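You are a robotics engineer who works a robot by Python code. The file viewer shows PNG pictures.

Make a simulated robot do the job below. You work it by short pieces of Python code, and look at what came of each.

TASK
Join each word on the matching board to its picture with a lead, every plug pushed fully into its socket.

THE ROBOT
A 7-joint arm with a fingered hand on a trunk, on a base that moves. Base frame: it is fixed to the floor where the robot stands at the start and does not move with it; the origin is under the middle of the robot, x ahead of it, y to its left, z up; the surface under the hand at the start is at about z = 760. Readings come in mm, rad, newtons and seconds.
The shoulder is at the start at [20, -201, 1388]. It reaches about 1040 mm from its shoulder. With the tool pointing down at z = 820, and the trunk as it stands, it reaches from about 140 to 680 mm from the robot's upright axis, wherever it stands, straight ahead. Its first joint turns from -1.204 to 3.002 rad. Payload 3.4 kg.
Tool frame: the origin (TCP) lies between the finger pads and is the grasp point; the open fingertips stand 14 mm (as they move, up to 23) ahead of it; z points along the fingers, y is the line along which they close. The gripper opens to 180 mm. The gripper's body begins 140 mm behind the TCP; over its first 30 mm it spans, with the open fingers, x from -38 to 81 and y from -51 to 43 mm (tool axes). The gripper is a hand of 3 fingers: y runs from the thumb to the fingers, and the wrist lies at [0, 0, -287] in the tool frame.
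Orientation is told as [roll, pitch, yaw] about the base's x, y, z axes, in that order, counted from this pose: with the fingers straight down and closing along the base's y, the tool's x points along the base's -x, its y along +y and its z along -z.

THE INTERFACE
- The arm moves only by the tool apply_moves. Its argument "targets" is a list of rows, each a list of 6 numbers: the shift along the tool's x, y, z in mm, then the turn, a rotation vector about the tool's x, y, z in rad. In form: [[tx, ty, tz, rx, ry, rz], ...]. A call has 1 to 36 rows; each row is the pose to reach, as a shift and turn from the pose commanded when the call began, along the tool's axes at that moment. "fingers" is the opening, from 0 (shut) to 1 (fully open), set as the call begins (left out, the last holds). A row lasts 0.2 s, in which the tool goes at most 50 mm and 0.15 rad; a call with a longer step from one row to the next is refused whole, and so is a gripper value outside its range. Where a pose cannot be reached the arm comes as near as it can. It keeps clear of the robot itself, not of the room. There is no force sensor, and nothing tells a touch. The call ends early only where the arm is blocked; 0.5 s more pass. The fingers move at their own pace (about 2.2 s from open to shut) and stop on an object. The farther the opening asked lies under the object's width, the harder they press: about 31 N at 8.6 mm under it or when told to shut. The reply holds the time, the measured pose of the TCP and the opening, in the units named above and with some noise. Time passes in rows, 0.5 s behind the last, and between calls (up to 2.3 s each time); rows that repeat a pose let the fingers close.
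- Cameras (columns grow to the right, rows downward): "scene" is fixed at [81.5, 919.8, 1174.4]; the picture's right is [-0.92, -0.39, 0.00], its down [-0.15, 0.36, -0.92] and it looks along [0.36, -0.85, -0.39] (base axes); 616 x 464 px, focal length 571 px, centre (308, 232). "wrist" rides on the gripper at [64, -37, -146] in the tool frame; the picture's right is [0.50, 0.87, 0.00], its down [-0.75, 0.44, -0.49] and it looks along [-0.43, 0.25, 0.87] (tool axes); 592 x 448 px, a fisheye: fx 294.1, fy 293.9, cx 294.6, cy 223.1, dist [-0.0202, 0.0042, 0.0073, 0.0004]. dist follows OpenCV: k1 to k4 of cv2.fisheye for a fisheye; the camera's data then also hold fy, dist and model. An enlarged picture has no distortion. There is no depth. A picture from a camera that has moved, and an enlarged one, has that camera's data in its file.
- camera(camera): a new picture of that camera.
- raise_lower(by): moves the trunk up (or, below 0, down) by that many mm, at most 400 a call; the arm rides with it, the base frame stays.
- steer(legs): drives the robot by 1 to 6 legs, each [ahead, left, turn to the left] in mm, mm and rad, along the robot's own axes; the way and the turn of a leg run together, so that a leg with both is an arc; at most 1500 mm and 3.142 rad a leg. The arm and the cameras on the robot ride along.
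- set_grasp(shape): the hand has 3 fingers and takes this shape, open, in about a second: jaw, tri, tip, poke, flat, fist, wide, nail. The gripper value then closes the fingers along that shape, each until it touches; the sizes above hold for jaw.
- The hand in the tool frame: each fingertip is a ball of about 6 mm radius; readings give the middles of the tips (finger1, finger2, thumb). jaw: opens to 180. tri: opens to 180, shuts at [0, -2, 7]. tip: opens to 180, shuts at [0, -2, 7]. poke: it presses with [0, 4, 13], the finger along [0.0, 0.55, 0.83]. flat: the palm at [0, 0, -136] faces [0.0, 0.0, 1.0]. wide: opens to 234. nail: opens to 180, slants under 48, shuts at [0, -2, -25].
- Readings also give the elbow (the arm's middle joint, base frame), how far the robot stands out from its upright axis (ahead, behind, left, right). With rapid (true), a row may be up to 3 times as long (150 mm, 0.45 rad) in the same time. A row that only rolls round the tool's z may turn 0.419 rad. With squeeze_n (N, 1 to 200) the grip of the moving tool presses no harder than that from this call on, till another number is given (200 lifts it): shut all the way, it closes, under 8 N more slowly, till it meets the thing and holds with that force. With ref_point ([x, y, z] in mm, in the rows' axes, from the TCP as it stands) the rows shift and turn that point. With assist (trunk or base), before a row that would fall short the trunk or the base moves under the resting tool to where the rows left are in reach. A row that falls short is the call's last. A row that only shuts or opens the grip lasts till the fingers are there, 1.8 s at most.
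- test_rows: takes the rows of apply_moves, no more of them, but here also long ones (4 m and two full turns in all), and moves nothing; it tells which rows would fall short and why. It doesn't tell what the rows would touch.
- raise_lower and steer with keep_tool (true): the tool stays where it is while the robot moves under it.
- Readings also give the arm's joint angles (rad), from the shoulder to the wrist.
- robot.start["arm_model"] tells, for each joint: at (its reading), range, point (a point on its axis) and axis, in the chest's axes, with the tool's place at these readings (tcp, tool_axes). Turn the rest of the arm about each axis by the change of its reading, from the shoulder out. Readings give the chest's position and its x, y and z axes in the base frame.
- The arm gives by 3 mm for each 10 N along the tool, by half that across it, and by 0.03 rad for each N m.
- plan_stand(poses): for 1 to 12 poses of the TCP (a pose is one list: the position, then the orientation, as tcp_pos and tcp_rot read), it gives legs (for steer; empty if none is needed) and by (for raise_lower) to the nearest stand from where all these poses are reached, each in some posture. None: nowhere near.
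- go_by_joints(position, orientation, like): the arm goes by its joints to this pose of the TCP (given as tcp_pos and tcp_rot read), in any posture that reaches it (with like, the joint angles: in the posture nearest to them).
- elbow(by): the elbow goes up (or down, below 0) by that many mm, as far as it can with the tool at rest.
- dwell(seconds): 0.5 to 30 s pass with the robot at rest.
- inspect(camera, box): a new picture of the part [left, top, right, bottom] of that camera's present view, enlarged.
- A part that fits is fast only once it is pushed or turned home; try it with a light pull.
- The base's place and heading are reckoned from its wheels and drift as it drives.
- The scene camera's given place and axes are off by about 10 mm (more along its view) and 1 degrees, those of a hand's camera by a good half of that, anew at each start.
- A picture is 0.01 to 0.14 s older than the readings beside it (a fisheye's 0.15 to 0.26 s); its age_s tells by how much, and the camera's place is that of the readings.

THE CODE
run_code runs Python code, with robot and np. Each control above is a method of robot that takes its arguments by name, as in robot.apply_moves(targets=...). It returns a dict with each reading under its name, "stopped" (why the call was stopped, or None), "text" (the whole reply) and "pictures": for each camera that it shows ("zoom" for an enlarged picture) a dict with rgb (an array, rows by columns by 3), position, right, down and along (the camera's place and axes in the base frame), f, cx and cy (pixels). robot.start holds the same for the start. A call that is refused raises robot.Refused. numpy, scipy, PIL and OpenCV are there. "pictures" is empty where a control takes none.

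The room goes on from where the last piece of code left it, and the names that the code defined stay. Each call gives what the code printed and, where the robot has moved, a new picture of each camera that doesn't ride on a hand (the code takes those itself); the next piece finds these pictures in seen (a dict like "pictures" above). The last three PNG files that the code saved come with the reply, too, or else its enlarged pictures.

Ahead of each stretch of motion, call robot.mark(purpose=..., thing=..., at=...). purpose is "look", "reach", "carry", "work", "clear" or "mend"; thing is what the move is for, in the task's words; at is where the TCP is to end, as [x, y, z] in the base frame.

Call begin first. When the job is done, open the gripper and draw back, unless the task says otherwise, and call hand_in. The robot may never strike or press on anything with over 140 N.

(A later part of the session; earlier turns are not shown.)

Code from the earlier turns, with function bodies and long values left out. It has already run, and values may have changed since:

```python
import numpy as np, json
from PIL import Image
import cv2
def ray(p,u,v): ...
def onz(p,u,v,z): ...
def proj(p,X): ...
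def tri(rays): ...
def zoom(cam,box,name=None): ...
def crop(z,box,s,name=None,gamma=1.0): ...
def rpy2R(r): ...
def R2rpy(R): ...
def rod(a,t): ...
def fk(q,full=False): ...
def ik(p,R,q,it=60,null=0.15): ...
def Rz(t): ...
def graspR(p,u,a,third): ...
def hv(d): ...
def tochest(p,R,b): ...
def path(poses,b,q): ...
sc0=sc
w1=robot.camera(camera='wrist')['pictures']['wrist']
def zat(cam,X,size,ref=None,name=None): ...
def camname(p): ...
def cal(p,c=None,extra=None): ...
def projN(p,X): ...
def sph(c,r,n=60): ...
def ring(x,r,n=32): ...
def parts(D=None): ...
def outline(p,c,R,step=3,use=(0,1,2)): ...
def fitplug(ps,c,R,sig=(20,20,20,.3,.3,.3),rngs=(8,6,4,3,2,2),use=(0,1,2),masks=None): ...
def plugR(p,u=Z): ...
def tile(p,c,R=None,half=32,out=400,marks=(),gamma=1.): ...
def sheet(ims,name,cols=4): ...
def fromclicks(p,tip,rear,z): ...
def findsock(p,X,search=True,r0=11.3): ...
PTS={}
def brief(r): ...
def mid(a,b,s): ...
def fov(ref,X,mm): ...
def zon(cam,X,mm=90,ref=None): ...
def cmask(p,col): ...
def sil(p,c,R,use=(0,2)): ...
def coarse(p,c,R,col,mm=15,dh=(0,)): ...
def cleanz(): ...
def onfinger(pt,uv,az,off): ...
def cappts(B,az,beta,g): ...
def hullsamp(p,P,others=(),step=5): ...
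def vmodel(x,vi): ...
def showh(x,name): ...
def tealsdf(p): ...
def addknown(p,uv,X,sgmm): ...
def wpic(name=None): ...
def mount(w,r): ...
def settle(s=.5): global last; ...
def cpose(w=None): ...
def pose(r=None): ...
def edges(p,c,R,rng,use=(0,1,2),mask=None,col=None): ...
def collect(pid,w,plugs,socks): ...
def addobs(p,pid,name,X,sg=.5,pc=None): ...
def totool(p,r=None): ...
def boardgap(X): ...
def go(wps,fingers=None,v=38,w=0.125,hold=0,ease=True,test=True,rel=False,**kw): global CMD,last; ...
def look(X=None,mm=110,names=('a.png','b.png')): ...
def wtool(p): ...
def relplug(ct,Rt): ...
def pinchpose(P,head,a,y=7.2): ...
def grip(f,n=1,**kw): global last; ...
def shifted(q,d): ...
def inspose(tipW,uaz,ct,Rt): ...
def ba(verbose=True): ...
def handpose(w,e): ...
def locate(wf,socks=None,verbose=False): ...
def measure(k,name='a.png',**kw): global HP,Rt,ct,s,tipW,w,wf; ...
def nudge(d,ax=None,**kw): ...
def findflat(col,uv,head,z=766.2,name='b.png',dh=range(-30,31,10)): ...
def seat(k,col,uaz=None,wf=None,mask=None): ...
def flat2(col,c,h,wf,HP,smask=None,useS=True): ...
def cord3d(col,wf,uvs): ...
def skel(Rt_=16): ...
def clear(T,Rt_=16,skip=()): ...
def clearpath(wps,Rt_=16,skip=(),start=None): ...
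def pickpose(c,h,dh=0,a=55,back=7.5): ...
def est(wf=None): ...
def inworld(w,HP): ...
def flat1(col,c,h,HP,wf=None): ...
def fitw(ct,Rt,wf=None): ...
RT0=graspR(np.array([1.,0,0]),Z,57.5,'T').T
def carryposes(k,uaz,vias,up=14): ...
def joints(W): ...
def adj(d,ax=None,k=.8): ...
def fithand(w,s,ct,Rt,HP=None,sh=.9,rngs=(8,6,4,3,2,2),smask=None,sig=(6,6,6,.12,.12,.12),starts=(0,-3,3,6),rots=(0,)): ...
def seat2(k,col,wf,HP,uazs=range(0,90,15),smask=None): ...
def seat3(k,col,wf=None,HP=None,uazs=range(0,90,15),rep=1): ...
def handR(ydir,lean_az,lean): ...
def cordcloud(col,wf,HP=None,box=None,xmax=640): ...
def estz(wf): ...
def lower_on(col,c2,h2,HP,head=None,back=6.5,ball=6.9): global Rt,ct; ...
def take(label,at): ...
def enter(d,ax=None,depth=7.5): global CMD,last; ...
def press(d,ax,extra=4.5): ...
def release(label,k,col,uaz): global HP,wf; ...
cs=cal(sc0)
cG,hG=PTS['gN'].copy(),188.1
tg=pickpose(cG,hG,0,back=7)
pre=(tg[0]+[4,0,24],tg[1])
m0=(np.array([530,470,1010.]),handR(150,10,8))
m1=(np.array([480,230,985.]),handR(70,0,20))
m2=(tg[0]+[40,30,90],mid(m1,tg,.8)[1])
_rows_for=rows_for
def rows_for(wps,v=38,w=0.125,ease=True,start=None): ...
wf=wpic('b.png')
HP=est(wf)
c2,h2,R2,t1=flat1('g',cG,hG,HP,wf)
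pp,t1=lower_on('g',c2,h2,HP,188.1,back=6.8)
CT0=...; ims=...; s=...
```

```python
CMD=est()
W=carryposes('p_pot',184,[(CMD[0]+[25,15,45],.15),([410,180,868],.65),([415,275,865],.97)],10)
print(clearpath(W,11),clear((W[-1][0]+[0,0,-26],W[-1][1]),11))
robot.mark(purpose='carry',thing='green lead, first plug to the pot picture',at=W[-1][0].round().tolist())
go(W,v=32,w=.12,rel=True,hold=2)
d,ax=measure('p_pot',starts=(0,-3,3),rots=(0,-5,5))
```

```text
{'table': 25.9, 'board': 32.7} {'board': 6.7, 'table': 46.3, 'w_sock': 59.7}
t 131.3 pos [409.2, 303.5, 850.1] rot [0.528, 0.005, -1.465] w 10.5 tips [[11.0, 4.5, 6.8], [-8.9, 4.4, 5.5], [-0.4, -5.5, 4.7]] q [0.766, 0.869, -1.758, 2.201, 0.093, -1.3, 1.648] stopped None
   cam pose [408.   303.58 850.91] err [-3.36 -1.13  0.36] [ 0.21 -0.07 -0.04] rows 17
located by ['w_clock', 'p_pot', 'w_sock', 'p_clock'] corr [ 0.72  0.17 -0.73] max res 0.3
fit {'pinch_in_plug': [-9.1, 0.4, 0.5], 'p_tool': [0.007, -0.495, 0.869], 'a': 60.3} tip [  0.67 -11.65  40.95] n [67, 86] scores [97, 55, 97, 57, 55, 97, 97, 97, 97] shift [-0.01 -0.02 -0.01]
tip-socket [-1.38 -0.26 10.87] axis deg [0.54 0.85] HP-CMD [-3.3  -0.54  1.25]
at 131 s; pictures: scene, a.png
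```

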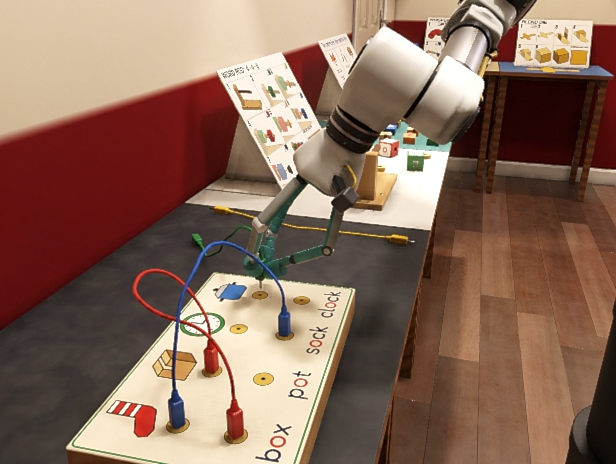

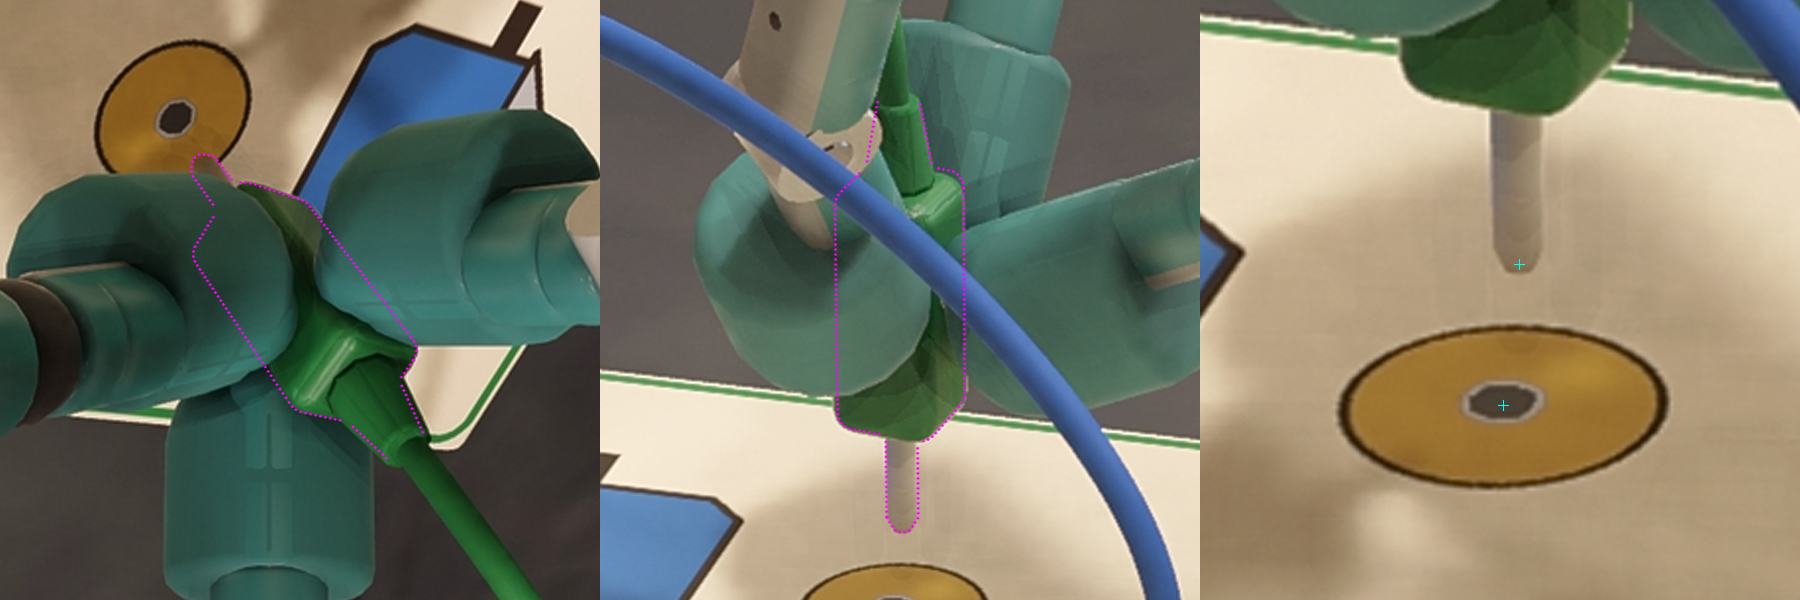

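```python
robot.mark(purpose='work',thing='green lead, first plug into the pot picture socket',at=(CMD[0]+[1,0,-28]).round().tolist())
go([adj([-d[0]*.6,-d[1]*.6,2.8-d[2]],ax,.6)],v=5,w=.05,rel=True,ease=False,test=False,hold=1)
d,ax=measure('p_pot',name='b.png',starts=(0,),rots=(0,-3,3))
if np.hypot(*d[:2])<2.2 and .3<d[2]<5:
    enter(d); d,ax=measure('p_pot',starts=(0,-2),rots=(0,-3,3))
```

```text
t 132.1 pos [412.4, 303.6, 839.2] rot [0.521, -0.006, -1.467] w 10.7 tips [[11.0, 4.5, 6.8], [-8.9, 4.4, 5.5], [-0.4, -5.5, 4.7]] q [0.761, 0.855, -1.758, 2.171, 0.098, -1.293, 1.642] stopped None
   cam pose [411.21 303.66 841.1 ] err [-1.21 -1.58 -1.44] [ 0.05 -0.13 -0.04] rows 3
located by ['w_clock', 'p_pot', 'p_clock'] corr [ 0.5   0.72 -0.96] max res 0.4
fit {'pinch_in_plug': [-9.4, 0.1, 0.6], 'p_tool': [0.019, -0.494, 0.869], 'a': 60.4} tip [  0.77 -11.75  41.27] n [56, 70] scores [87, 87, 87] shift [-0.02  0.11 -0.04]
tip-socket [ 1.52 -1.08  1.11] axis deg [0.3  0.87] HP-CMD [-1.35 -1.5  -0.12]
t 133.4 pos [409.2, 304.7, 834.5] rot [0.523, -0.003, -1.465] w 10.8 tips [[10.6, 4.5, 5.7], [-8.9, 4.4, 5.5], [-0.4, -5.5, 4.7]] q [0.747, 0.848, -1.758, 2.159, 0.082, -1.286, 1.648] stopped None
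located by ['w_clock', 'w_sock', 'p_clock'] corr [1.77 0.27 0.14] max res 0.4
fit {'pinch_in_plug': [-7.4, 0.9, -0.6], 'p_tool': [-0.012, -0.455, 0.89], 'a': 62.9} tip [  0.52 -10.34  39.78] n [59, 58] scores [76, 77, 76, 75, 75, 76] shift [ 0.01 -0.01  0.02]
tip-socket [-0.05  0.34 -4.02] axis deg [ 2.97 -0.51] HP-CMD [-1.89 -1.02  1.37]
at 133 s; pictures: scene, b.png, a.png
```

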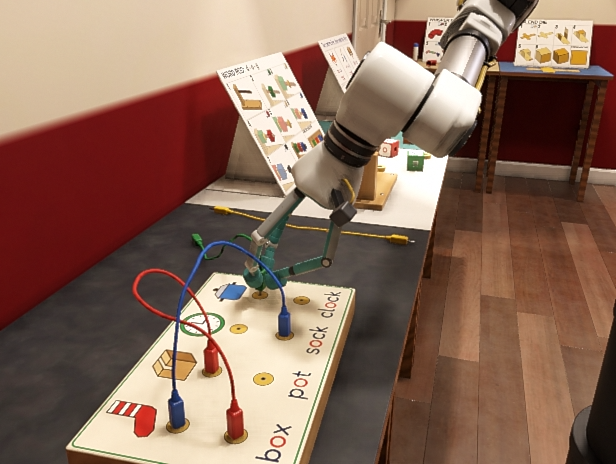

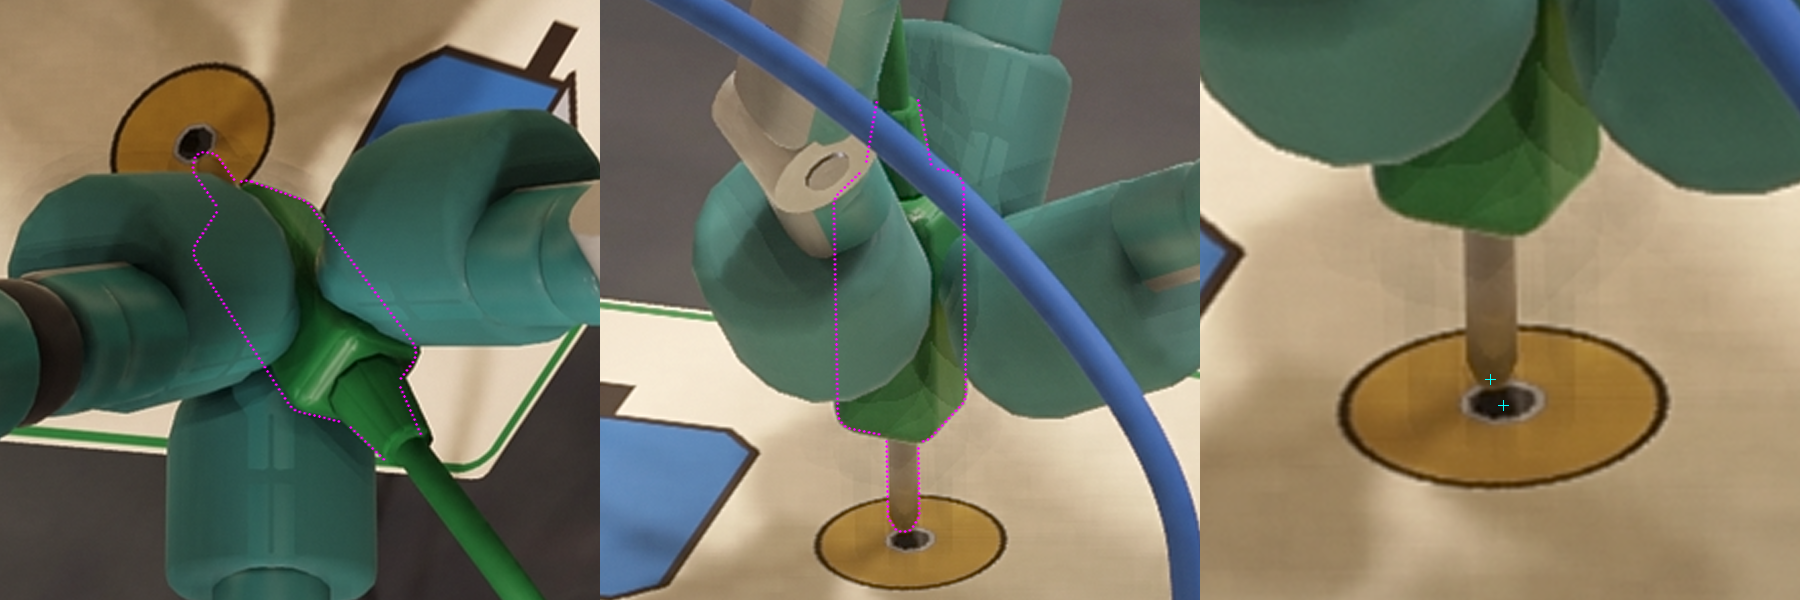

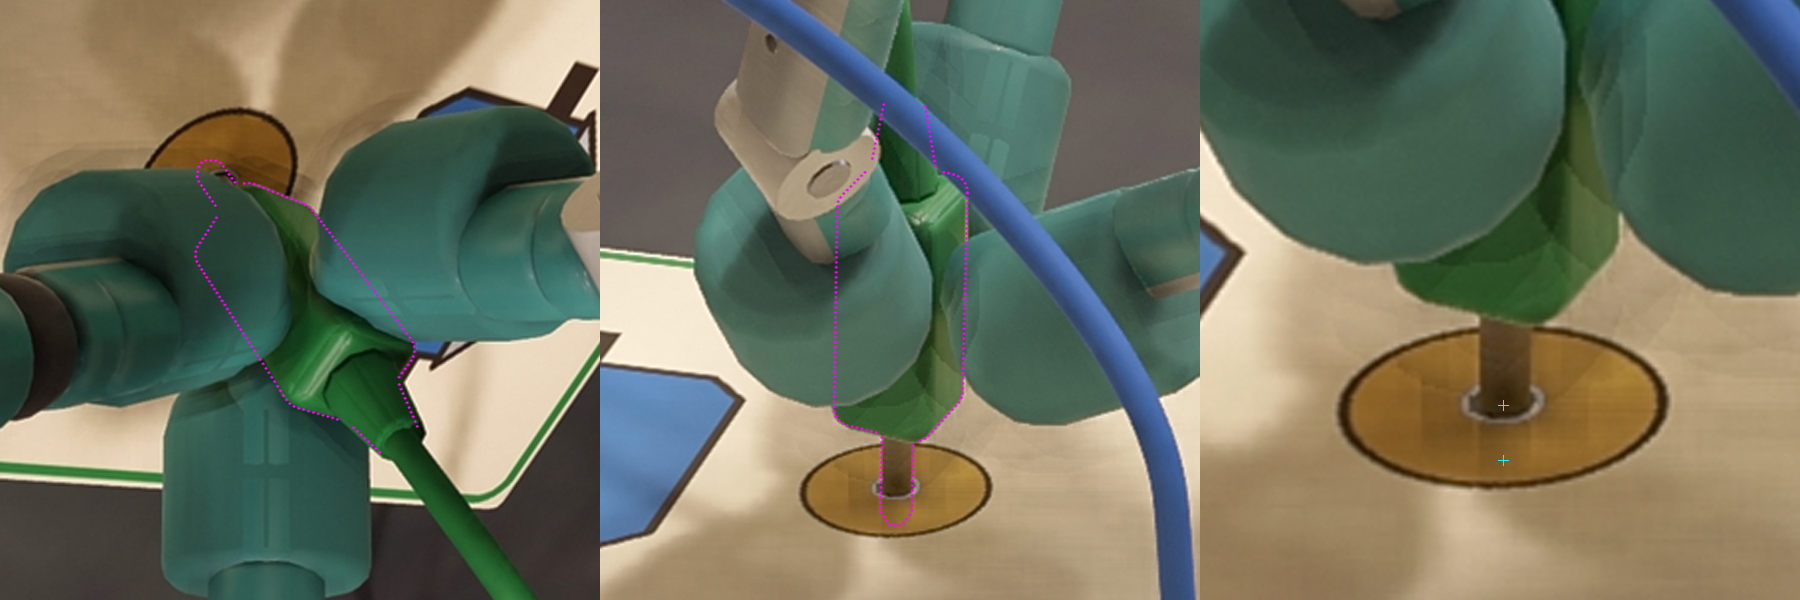

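```python
press(d,ax,6.5)
t0=seat('p_pot','g',184); e_=est()[0]-CMD[0]; print(e_); ims=[cv2.resize(t0,(450,450))]
if e_[2]>4:
    ims+=release('green lead, first plug','p_pot','g',184)
sheet(ims,'a.png')
c2,h2=findflat('g',(197,240),-40)
```

```text
t 135.0 pos [411.7, 306.6, 823.8] rot [0.532, -0.003, -1.466] w 11.0 tips [[10.6, 6.8, 6.0], [-9.7, 4.2, 5.7], [-0.4, -5.5, 4.7]] q [0.73, 0.834, -1.756, 2.121, 0.061, -1.265, 1.653] stopped None
   cam pose [408.34 305.97 823.6 ] err [-3.8  -0.13  6.15] [ 0.25 -0.48 -0.07] rows 7
p_pot gap under body 0.12 xy [0.14 0.07] tilt [ 0.33 -1.18] {'n': [55], 'rms': np.float64(0.38782101638947614)}
[-2.13  0.18  6.25]
t 136.5 pos [410.0, 305.6, 832.4] rot [0.522, -0.004, -1.466] w 30.6 tips [[18.8, 11.0, 7.0], [-18.6, 10.7, 7.4], [0.5, -21.5, 7.6]] q [0.747, 0.845, -1.763, 2.147, 0.08, -1.279, 1.651] stopped None
   cam pose [408.46 304.85 832.25] err [-1.69 -1.11  0.79] [ 0.08 -0.01 -0.07] rows 5
located by ['w_clock', 'p_pot', 'w_sock', 'p_clock'] corr [ 0.51 -0.33  0.73] max res 0.5
[-0.87 -0.74  0.33]
  ring [-0.01  0.01] 64 0.04 10.61
  ring [-0.04 -0.03] 50 0.03 10.68
p_pot gap 0.65 xy [-0.12  0.12] tilt [ 0.44 -1.8 ] score 147
flat [647.71 121.75 766.2 ] -45.6 0.79 {'n': [63], 'rms': np.float64(0.3826543356548481)}
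at 137 s; pictures: scene, a.png, b.png
```

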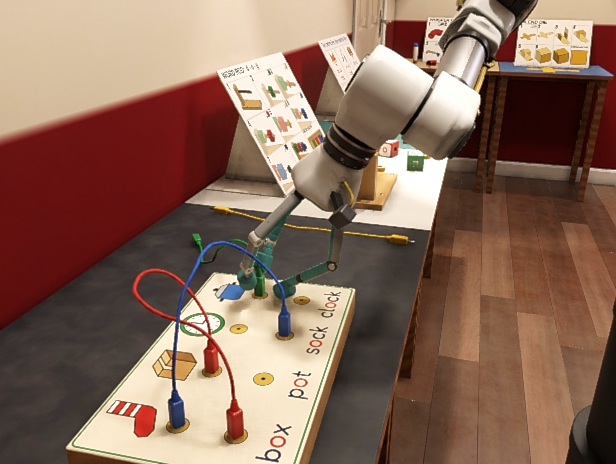

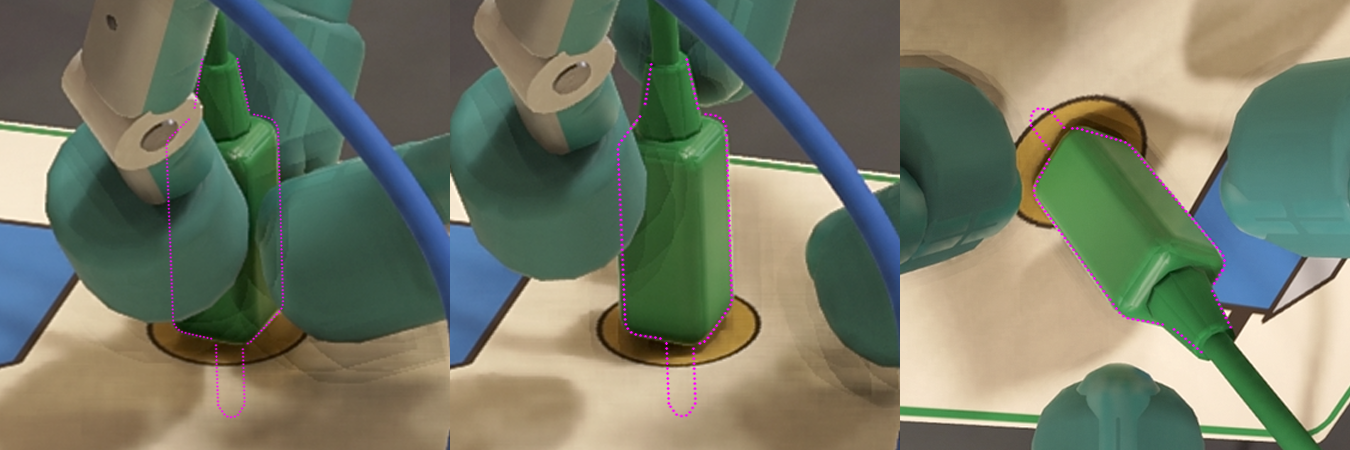

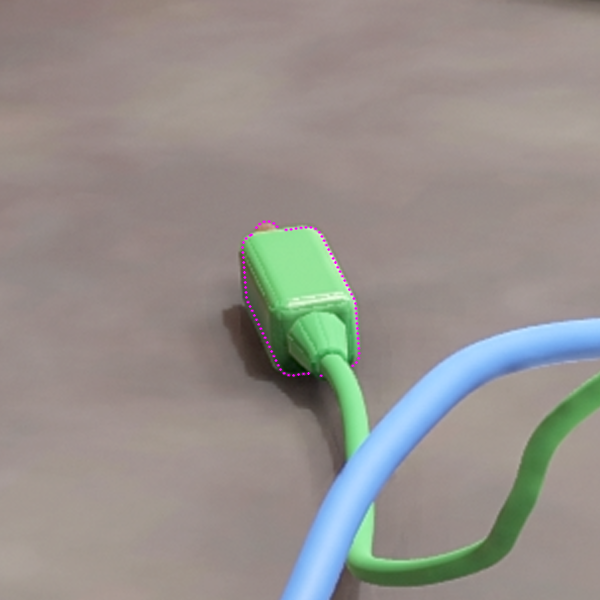

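```python
CMD=(HP[0].copy(),HP[1].copy())
tg=pickpose(c2,h2,0,back=7); pre=(tg[0]+[0,0,24],tg[1])
b1=(CMD[0]-60*CMD[1][:,2]+[0,-4,15],CMD[1]); b2=(np.array([465,205,940.]),mid(CMD,tg,.45)[1]); b3=(tg[0]+[-35,20,100],mid(CMD,tg,.88)[1])
print(clearpath([b1,b2,b3,pre],skip=['p_pot']),clear(tg))
robot.mark(purpose='reach',thing='green lead, second plug',at=tg[0].round().tolist())
go([b1,b2,b3,pre],fingers=0.115,rel=True,hold=1)
wf=wpic('b.png'); HP=est(wf); c2o=c2.copy(); c2,h2n,R2,t1=flat1('g',c2,h2,HP,wf); print(c2-c2o)
w=zon('wrist',c2,110,wf); s=zon('scene',c2,100)
ct,Rt,ims,sh_=fithand(w,s,HP[1].T@(c2-HP[0]),HP[1].T@R2,HP,sh=.7,starts=(0,-2,2),rots=(0,4)); sheet([t1]+ims,'a.png')
cw=HP[0]+HP[1]@ct; Rw=HP[1]@Rt; print(cw,'head',np.degrees(np.arctan2(Rw[1,0],Rw[0,0])),'pitch,roll',np.degrees(Rw[2,:2]))
```

```text
{'board': 19.9, 'table': 24.0} {'board': 46.7, 'table': 0.0, 'p_pot': 59.3}
t 141.8 pos [643.0, 128.4, 802.2] rot [-0.962, -0.001, 0.774] w 20.0 tips [[15.3, 7.8, 6.3], [-13.7, 7.6, 6.2], [0.8, -16.5, 6.5]] q [1.105, 0.464, -2.173, 1.304, 0.377, -1.368, -0.654] stopped None
   cam pose [641.72 129.45 802.39] err [0.2  1.37 1.21] [-0.17 -0.17 -0.08] rows 25
flat [646.37 122.6  766.1 ] -45.4 {'n': [89], 'rms': np.float64(0.3674216020252314)} pinch in plug [-5.43  1.49 26.12]
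[-1.33  0.85 -0.1 ]
fit {'pinch_in_plug': [-4.6, 1.2, 26.2], 'p_tool': [0.0, -0.575, 0.818], 'a': 54.9} tip [ 1.71  8.81 50.09] n [100, 61] scores [95, 95, 108, 96, 98, 95] shift [ 0.76  0.48 -0.02]
[646.03 122.74 766.33] head -45.65851346870545 pitch,roll [ 0.27 -1.14]
at 142 s; pictures: scene, b.png, a.png
```

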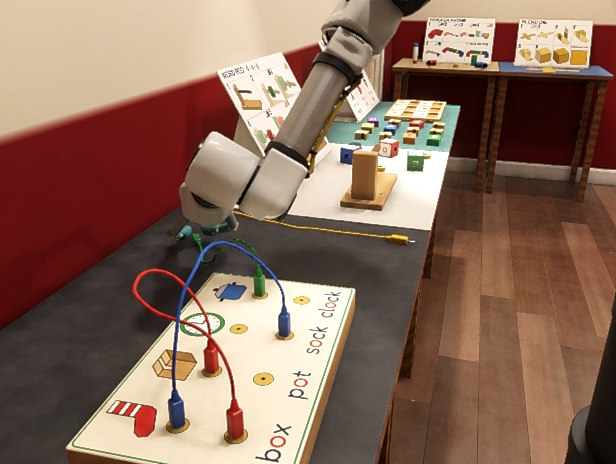

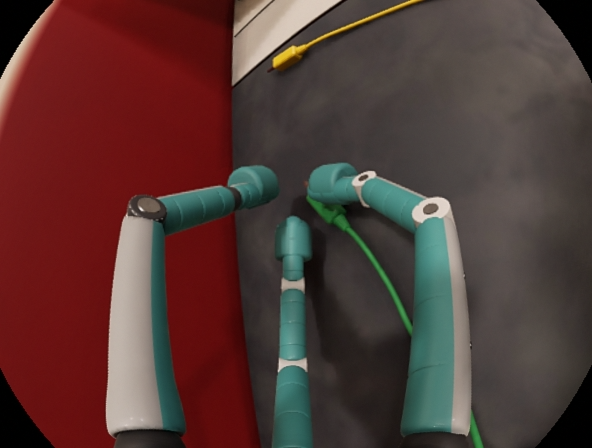

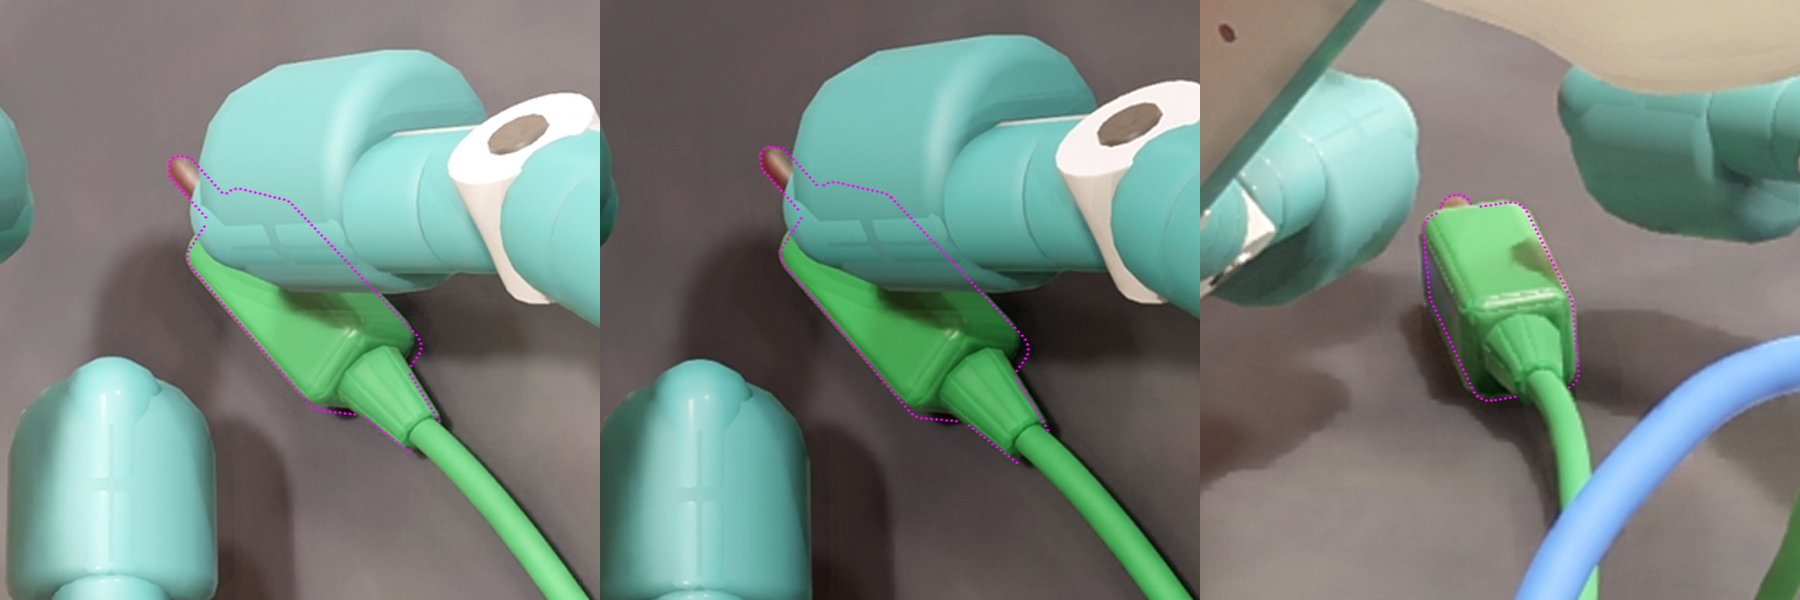

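```python
pp,t1=lower_on('g',cw,-45.5,HP,back=6.8); ims=[t1]
if abs(pp[1])<2.2 and -10.5<pp[0]<-2 and pp[2]<2.8:
    take('green lead, second plug to the word pot',PTS['w_pot']+[-10,0,48])
    ct,Rt,t2=fitw(CT0,RT0); ims.append(t2)
    vd=np.array([-.40,.24,.88]); ct=ct+vd*((0.2-ct[0])/vd[0]); print('centre',ct)
    CMD=est()
    W=carryposes('w_pot',184,[(CMD[0]+[-15,10,55],.1),([480,160,900],.45),([335,260,890],.8),([290,370,880],.97),([295,450,870],1.)],13)
    print(clearpath(W,11),clear((W[-1][0]+[0,0,-28],W[-1][1]),11)); joints(W); print(robot.test_rows(targets=rows_for(W+[(W[-1][0]+[0,0,-34],W[-1][1])],34,.12,True,CMD))['text'][:250])
sheet(ims,'a.png',3)
```

```text
t 143.2 pos [638.8, 127.9, 777.7] rot [-0.962, -0.003, 0.774] w 20.0 tips [[15.3, 6.8, 7.1], [-13.8, 7.2, 6.5], [0.8, -16.5, 6.5]] q [1.058, 0.431, -2.178, 1.222, 0.365, -1.328, -0.637] stopped None
   cam pose [638.17 128.23 777.22] err [-0.96  0.17  1.25] [-0.21 -0.25 -0.26] rows 6
flat [646.49 121.22 766.1 ] -45.0 {'n': [113], 'rms': np.float64(0.48809405197692324)} pinch in plug [-8.63 -0.85  1.27]
t 144.6 pos [639.2, 127.3, 775.5] rot [-0.962, -0.001, 0.774] w 10.8 tips [[10.0, 4.2, 7.3], [-10.2, 3.3, 7.1], [0.1, -6.4, 5.0]] q [1.056, 0.431, -2.178, 1.218, 0.363, -1.325, -0.635] stopped None
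t 145.8 pos [639.8, 129.9, 795.5] rot [-0.962, -0.003, 0.774] w 10.7 tips [[10.0, 4.2, 7.3], [-10.6, 4.2, 7.0], [-0.4, -4.8, 4.0]] q [1.086, 0.461, -2.164, 1.288, 0.365, -1.363, -0.651] stopped None
   cam pose [639.16 129.13 795.82] err [ 0.03  1.07 -0.15] [-0.1  -0.17 -0.17] rows 3
{'pinch_in_plug': [-8.5, 1.1, -1.3], 'p_tool': [0.017, -0.531, 0.847], 'a': 57.9} centre [ 1.14  1.12 13.93] {'n': [64], 'rms': np.float64(0.3879455212611696)}
centre [ 0.2   1.69 16.  ]
{'table': 27.2, 'w_sock': 42.5, 'board': 36.4, 'p_box': 45.3, 'w_box': 51.8} {'board': 8.4, 'table': 48.0, 'p_box': 44.6, 'w_box': 38.6, 'w_sock': 44.3}
   [ 0.46  0.4  -0.94  1.37 -0.27 -1.52 -1.17] 0.0
   [ 0.06  0.15 -0.4   1.93 -0.41 -1.75 -0.87] 0.0
   [-0.32  0.16 -0.55  2.32 -0.41 -1.67  0.07] 0.0
   [-0.35  0.2  -0.87  2.26 -0.58 -1.55  0.76] 0.0
   [-0.27  0.07 -0.98  2.08 -0.65 -1.55  0.91] 0.0
   [-0.19  0.06 -0.98  1.99 -0.6  -1.53  0.95] 0.0
every row is in reach
fingertips at the last pose, as now bent (base frame): [[327.0, 473.0, 817.0], [327.0, 453.0, 818.0], [318.0, 463.0, 815.0]]
at 146 s; pictures: scene, a.png
```

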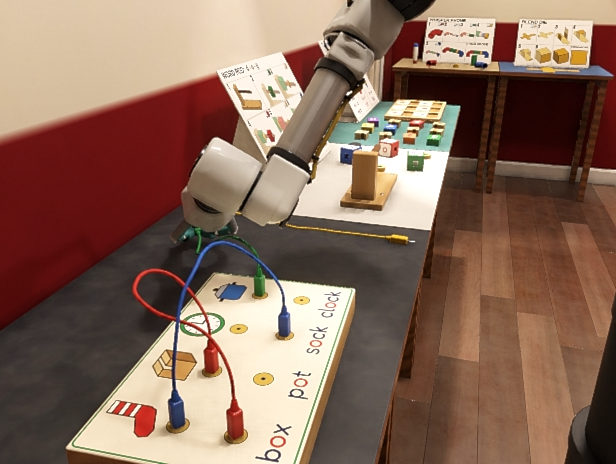

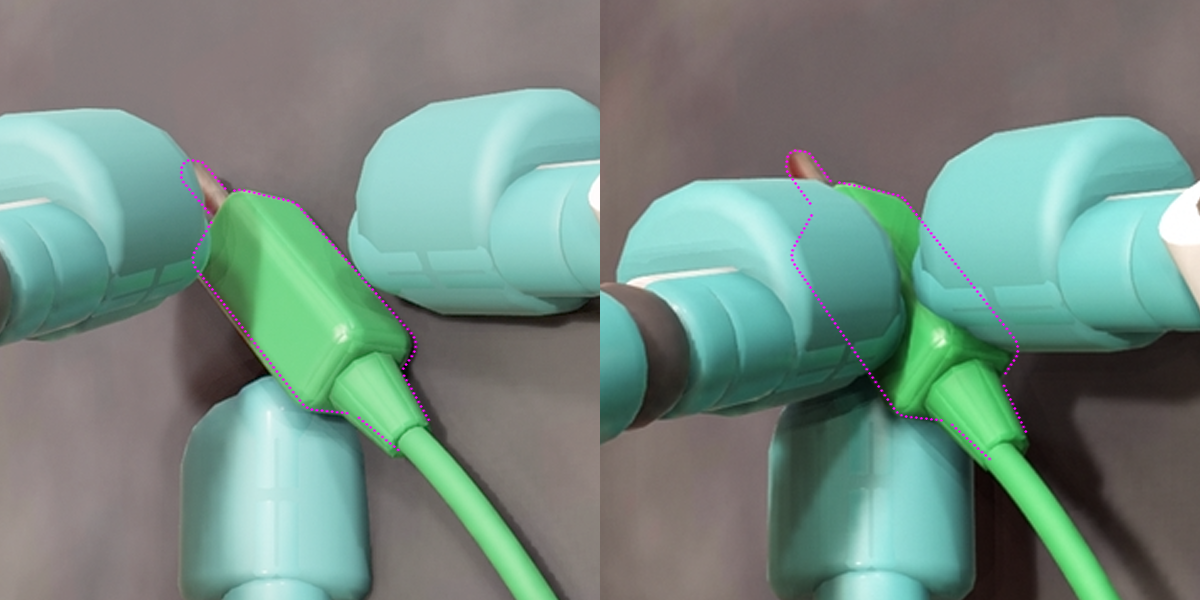

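```python
W=carryposes('w_pot',184,[(CMD[0]+[-15,5,55],.1),([480,150,895],.45),([335,220,885],.8),([288,360,880],.97),([297,448,868],1.)],13)
robot.mark(purpose='carry',thing='green lead, second plug to the word pot',at=W[-1][0].round().tolist())
go(W,v=36,w=.12,rel=True,hold=2)
d,ax=measure('w_pot',starts=(0,-3,3,6),rots=(0,-5,5,10),sig=(8,8,8,.12,.12,.12)); Image.fromarray(wf['rgb']).save('b.png')
```

```text
t 151.4 pos [320.0, 461.9, 856.4] rot [0.558, -0.018, -1.55] w 9.8 tips [[9.5, 5.2, 6.4], [-10.6, 4.2, 7.0], [-0.3, -5.0, 5.3]] q [0.473, 0.374, -1.634, 2.091, -0.11, -1.772, 1.653] stopped None
   cam pose [319.47 461.58 858.8 ] err [-1.76 -3.75  4.39] [ 0.   -0.01  0.31] rows 28
located by ['w_clock', 'p_pot', 'w_sock', 'w_pot', 'w_box', 'p_sock'] corr [-0.02  0.1   0.24] max res 0.5
fit {'pinch_in_plug': [-8.9, 0.2, -0.2], 'p_tool': [0.037, -0.48, 0.876], 'a': 61.3} tip [  1.6  -11.66  40.72] n [67, 91] scores [105, 61, 106, 105, 62, 62, 106, 105, 105, 96, 106, 49, 105, 106, 103, 51] shift [ 0.02 -0.04  0.02]
tip-socket [-0.28 -2.52 16.15] axis deg [3.27 1.33] HP-CMD [-2.04 -3.61  2.11]
at 152 s; pictures: scene, a.png, b.png
```

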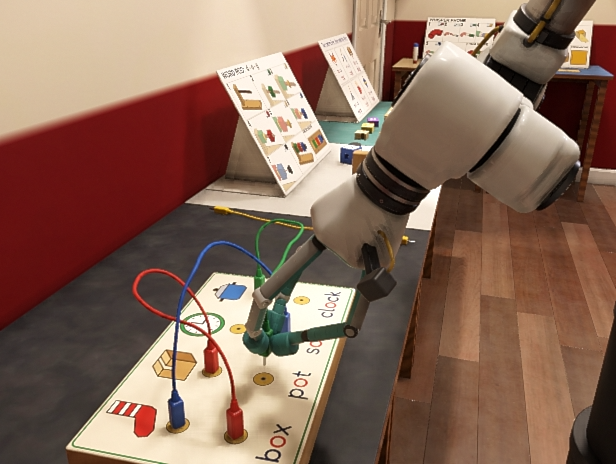

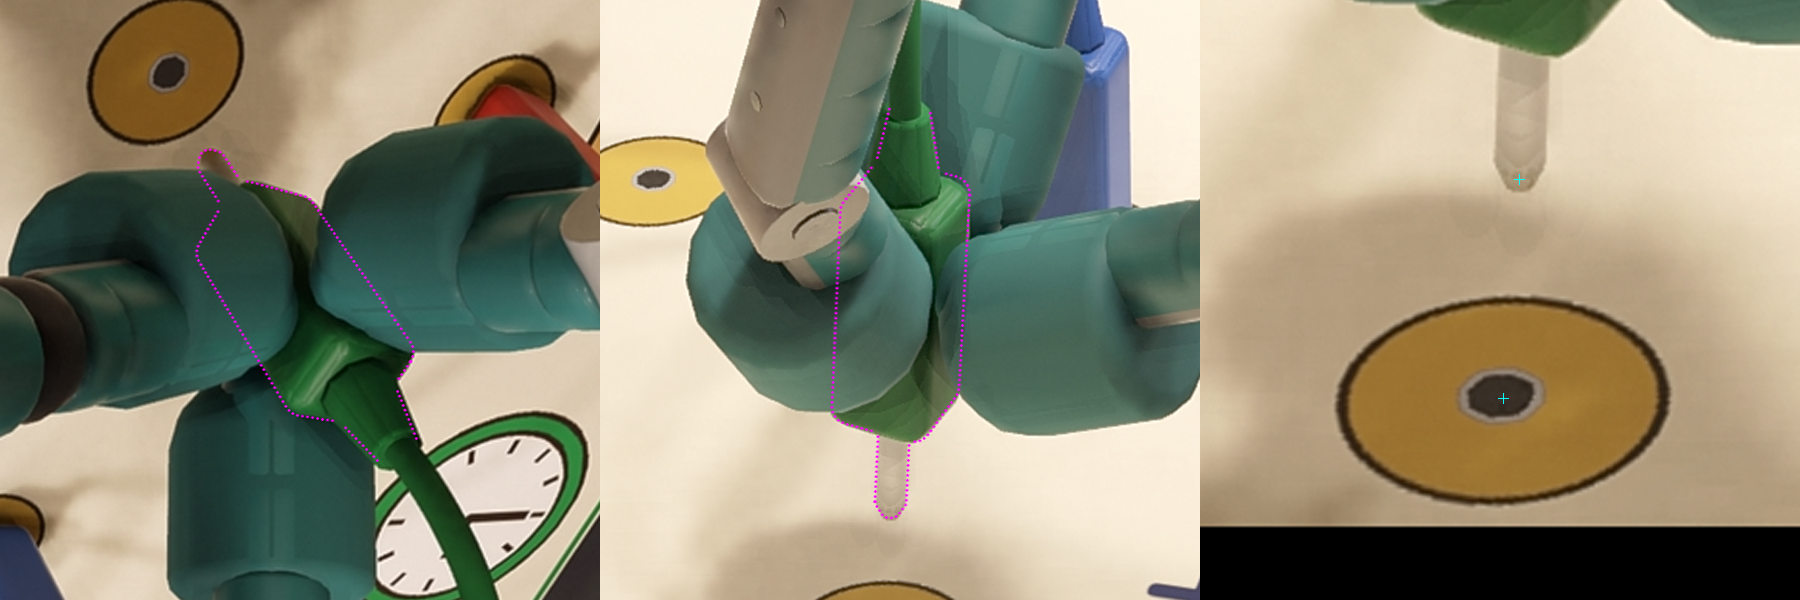

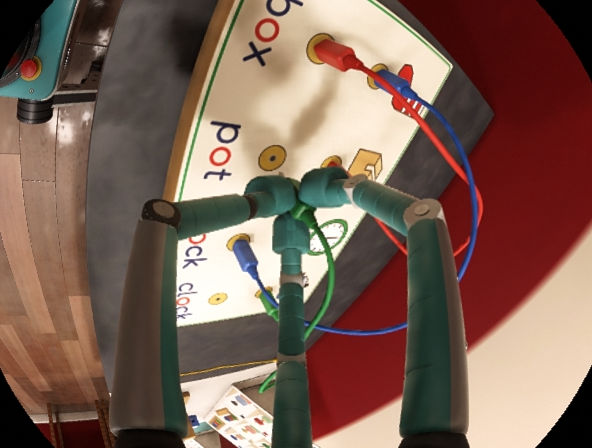

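```python
robot.mark(purpose='work',thing='green lead, second plug into the socket of the word pot',at=(CMD[0]+[1,2,-33]).round().tolist())
go([adj([-d[0]-.7,-d[1]*.8,3.8-d[2]],ax,.85)],v=5,w=.05,rel=True,ease=False,test=False,hold=2)
d,ax=measure('w_pot',name='b.png',starts=(0,),rots=(0,-3,3))
if np.hypot(*d[:2])<2.3 and .3<d[2]<5.5:
    enter(d); d,ax=measure('w_pot',starts=(0,-2),rots=(0,-3,3))
```

```text
t 153.2 pos [321.3, 464.1, 843.4] rot [0.505, -0.035, -1.546] w 9.1 tips [[9.5, 5.2, 6.4], [-10.6, 4.2, 7.0], [-0.3, -5.0, 5.3]] q [0.473, 0.354, -1.606, 2.058, -0.044, -1.765, 1.63] stopped None
   cam pose [320.31 464.83 844.57] err [-2.48 -3.33  1.98] [0.15 0.38 0.29] rows 5
located by ['w_clock', 'p_pot', 'w_sock', 'w_pot', 'w_box', 'p_sock'] corr [-0.51 -0.75 -0.79] max res 0.5
fit {'pinch_in_plug': [-9.1, 0.0, 0.0], 'p_tool': [0.042, -0.481, 0.876], 'a': 61.2} tip [  1.61 -11.54  40.97] n [67, 88] scores [98, 98, 96] shift [ 0.03 -0.06  0.03]
tip-socket [-2.11  0.37  3.31] axis deg [0.11 0.45] HP-CMD [-3.44 -2.74  1.84]
t 154.7 pos [324.2, 464.6, 834.7] rot [0.507, -0.035, -1.548] w 9.2 tips [[10.0, 4.3, 7.3], [-9.9, 5.2, 7.4], [-0.3, -5.0, 5.3]] q [0.468, 0.356, -1.604, 2.03, -0.049, -1.737, 1.63] stopped None
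located by ['w_clock', 'p_pot', 'w_sock', 'w_pot', 'w_box', 'p_sock'] corr [ 0.5   0.52 -1.08] max res 0.5
fit {'pinch_in_plug': [-9.3, -0.5, 0.8], 'p_tool': [0.057, -0.526, 0.848], 'a': 58.2} tip [  1.74 -12.71  40.51] n [53, 71] scores [82, 82, 83, 83, 83, 83] shift [-0.04  0.21 -0.05]
tip-socket [ 0.21  0.29 -5.46] axis deg [-2.85  1.29] HP-CMD [-2.05 -2.55  4.03]
at 155 s; pictures: scene, b.png, a.png
```

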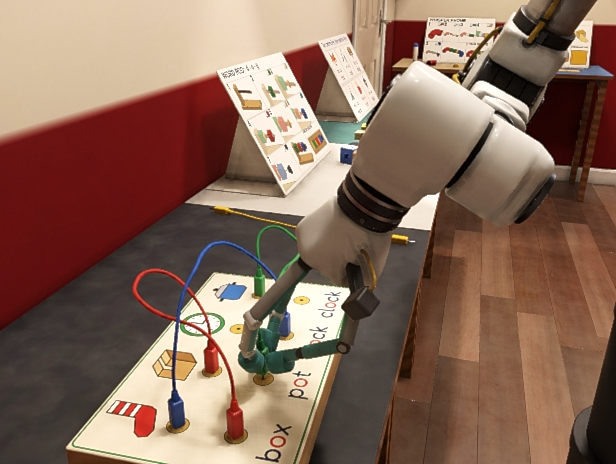

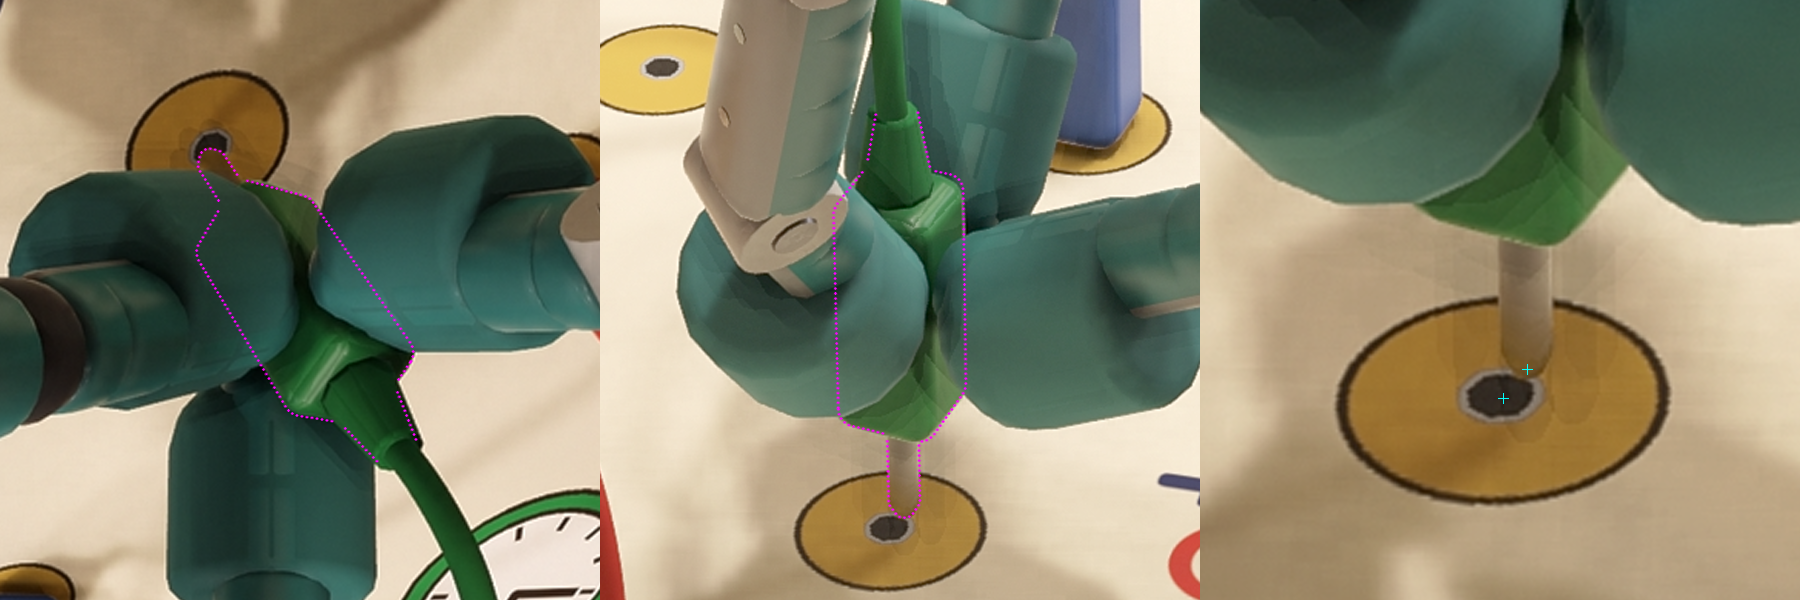

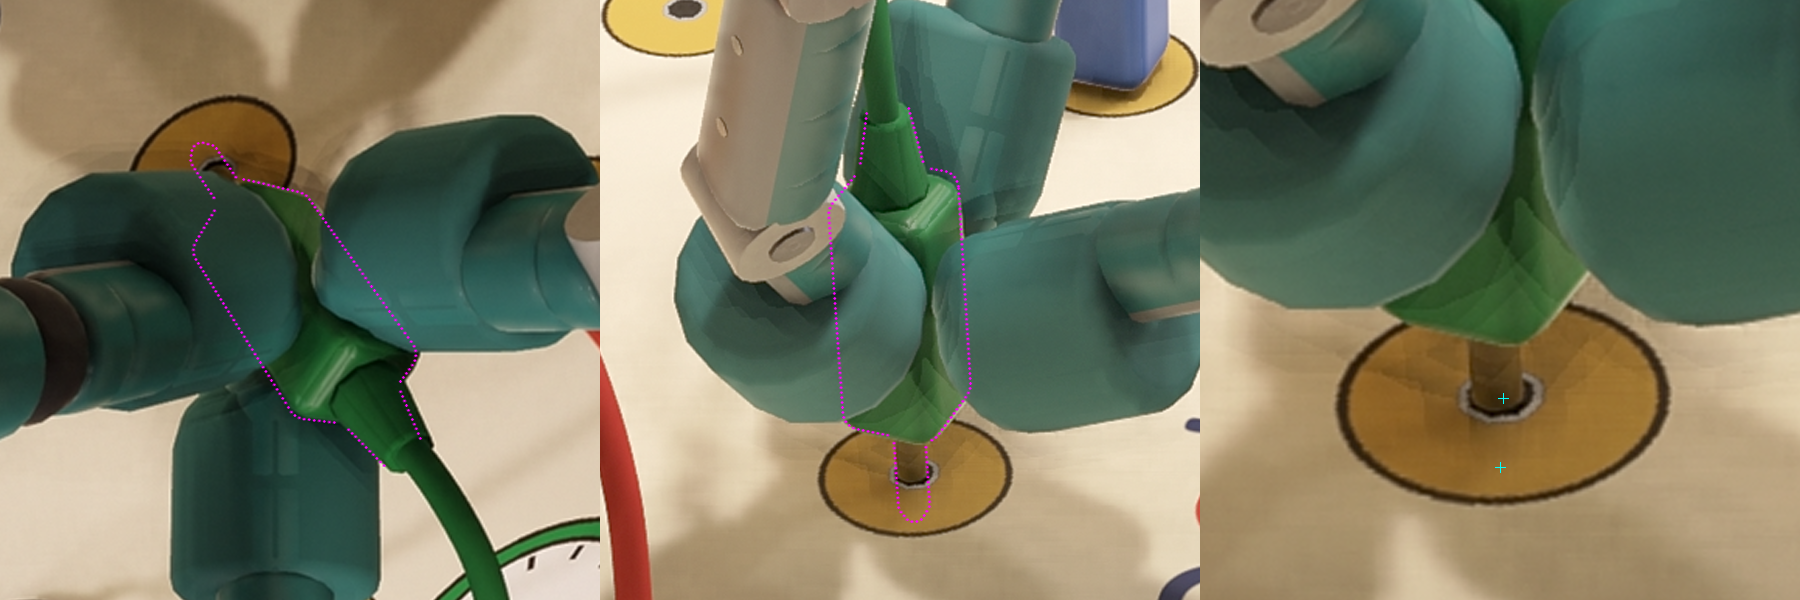

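```python
press(d,ax,6)
t0=seat('w_pot','g',184); e_=est()[0]-CMD[0]; print(e_); ims=[cv2.resize(t0,(450,450))]
if e_[2]>5.5:
    ims+=release('green lead, second plug','w_pot','g',184); Image.fromarray(wf['rgb']).save('b.png')
sheet(ims,'a.png')
```

```text
t 156.0 pos [322.1, 466.1, 824.4] rot [0.514, -0.034, -1.549] w 9.1 tips [[9.2, 6.6, 5.6], [-9.5, 5.7, 7.6], [-0.3, -3.4, 5.0]] q [0.468, 0.354, -1.625, 2.002, -0.061, -1.712, 1.651] stopped None
   cam pose [319.48 466.21 825.7 ] err [-4.22 -2.12  8.46] [ 0.17 -0.09  0.2 ] rows 6
w_pot gap under body 0.5 xy [0.31 0.16] tilt [-0.26 -0.56] {'n': [56], 'rms': np.float64(0.33990836049691786)}
[-2.91 -2.17  7.81]
t 157.3 pos [318.9, 464.5, 831.9] rot [0.505, -0.036, -1.548] w 31.7 tips [[18.3, 10.9, 6.7], [-18.6, 11.1, 6.9], [-0.1, -21.1, 6.9]] q [0.466, 0.356, -1.616, 2.028, -0.052, -1.735, 1.641] stopped None
   cam pose [318.64 465.36 832.36] err [-3.06 -2.83  1.12] [0.11 0.41 0.29] rows 5
located by ['w_clock', 'w_sock', 'w_pot', 'w_box', 'p_sock'] corr [-0.35 -0.55  0.09] max res 0.3
[-3.34 -2.6   0.54]
  ring [-0.   -0.01] 65 0.03 10.72
  ring [-0.07  0.03] 54 0.04 10.7
w_pot gap 0.63 xy [-0.09  0.07] tilt [-0.05 -1.2 ] score 159
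at 157 s; pictures: scene, b.png, a.png
```

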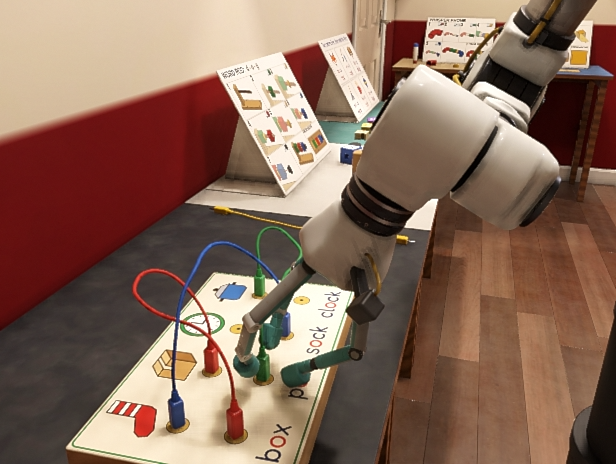

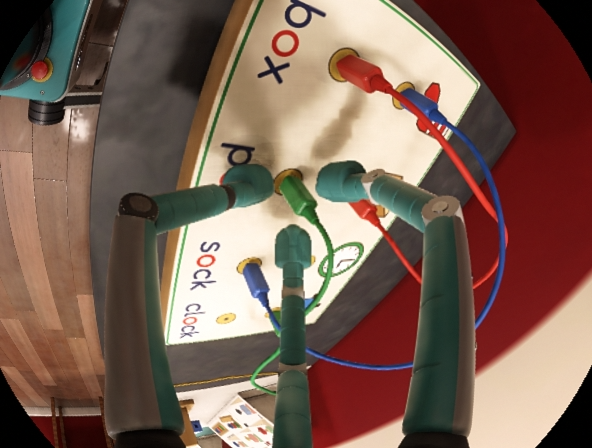

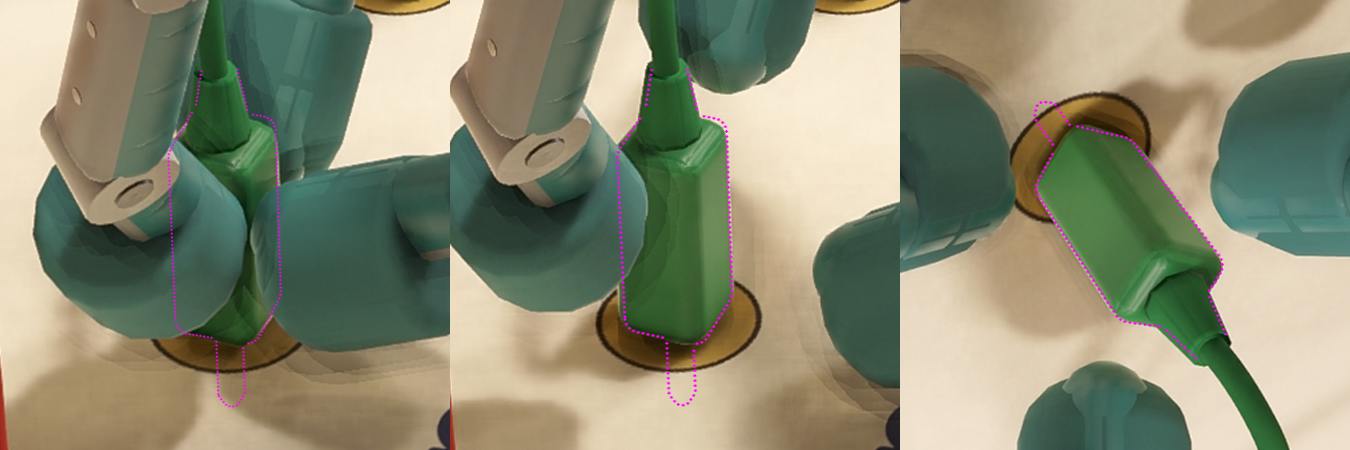

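```python
CMD=(HP[0].copy(),HP[1].copy())
cY,hY=PTS['yN'].copy(),180.5
tg=pickpose(cY,hY,0,back=7); pre=(tg[0]+[4,0,24],tg[1])
b1=(CMD[0]+[-48,0,62],CMD[1]); b2=(np.array([268,440,985.]),mid(CMD,tg,.2)[1]); b3=(np.array([320,230,1000.]),mid(CMD,tg,.48)[1])
m2=(tg[0]+[30,50,95],mid(CMD,tg,.85)[1])
print(robot.test_rows(targets=rows_for([b1,b2,b3,m2,pre,tg],38,.125,True,CMD))['text'][:300]); joints([b1,b2,b3,m2,pre,tg])
robot.mark(purpose='clear',thing='green lead',at=b3[0].round().tolist())
go([b1,b2,b3],fingers=0.115,rel=True)
wf=wpic('a.png'); zoom('scene',[100,190,400,416],'b.png');
```

```text
would fall short: row 7, 8 (row 7: joint 4, 6 at its end (1 is at the shoulder); short by 24.0 mm and 0.035 rad; another posture of the arm reaches the last pose; with assist the robot looks for a place from which the rows are in reach)
fingertips at the last pose, as now bent (base frame): [[326.0,
   [-0.29 -0.02 -1.01  2.12 -0.69 -1.66  0.84] 0.0
   [-0.25 -0.4  -0.77  2.24 -0.76 -2.01  0.28] 0.093
   [ 0.49 -0.4   0.37  2.09 -1.2  -2.01 -0.82] 0.867
   [ 0.95 -0.2   1.39  0.97 -1.52 -1.84 -0.73] 0.0
   [ 0.9   0.28  1.03  0.03 -1.06 -1.87 -0.26] 0.023
   [ 0.82  0.45 -1.21  0.35  1.27 -1.91 -0.06] 0.001
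TEST: would fall short: row 7, 8 (row 7: joint 4, 6 at its end (1 is at the shoulder); short by 25.0 mm and 0.035 rad; another posture of the arm reaches the last pose; with assist the robot looks for a place from which the rows are in reach)
fingertips at the last pose, as now bent (base frame): [[330.0, 250.0, 992.0], [331.0, 212.0, 992.0], [299.0, 230.0, 998.0]]
Traceback (most recent call last):
  File "code97", line 9, in <module>
    go([b1,b2,b3],fingers=0.115,rel=True)
    ~~^^^^^^^^^^^^^^^^^^^^^^^^^^^^^^^^^^^
  File "code25", line 8, in go
    if not t['text'].startswith('every row is in reach'): print('TEST:',t['text']); raise RuntimeError('rows fall short')
                                                                                    ^^^^^^^^^^^^^^^^^^^^^^^^^^^^^^^^^^^^^
RuntimeError: rows fall short
at 157 s; pictures: scene
```

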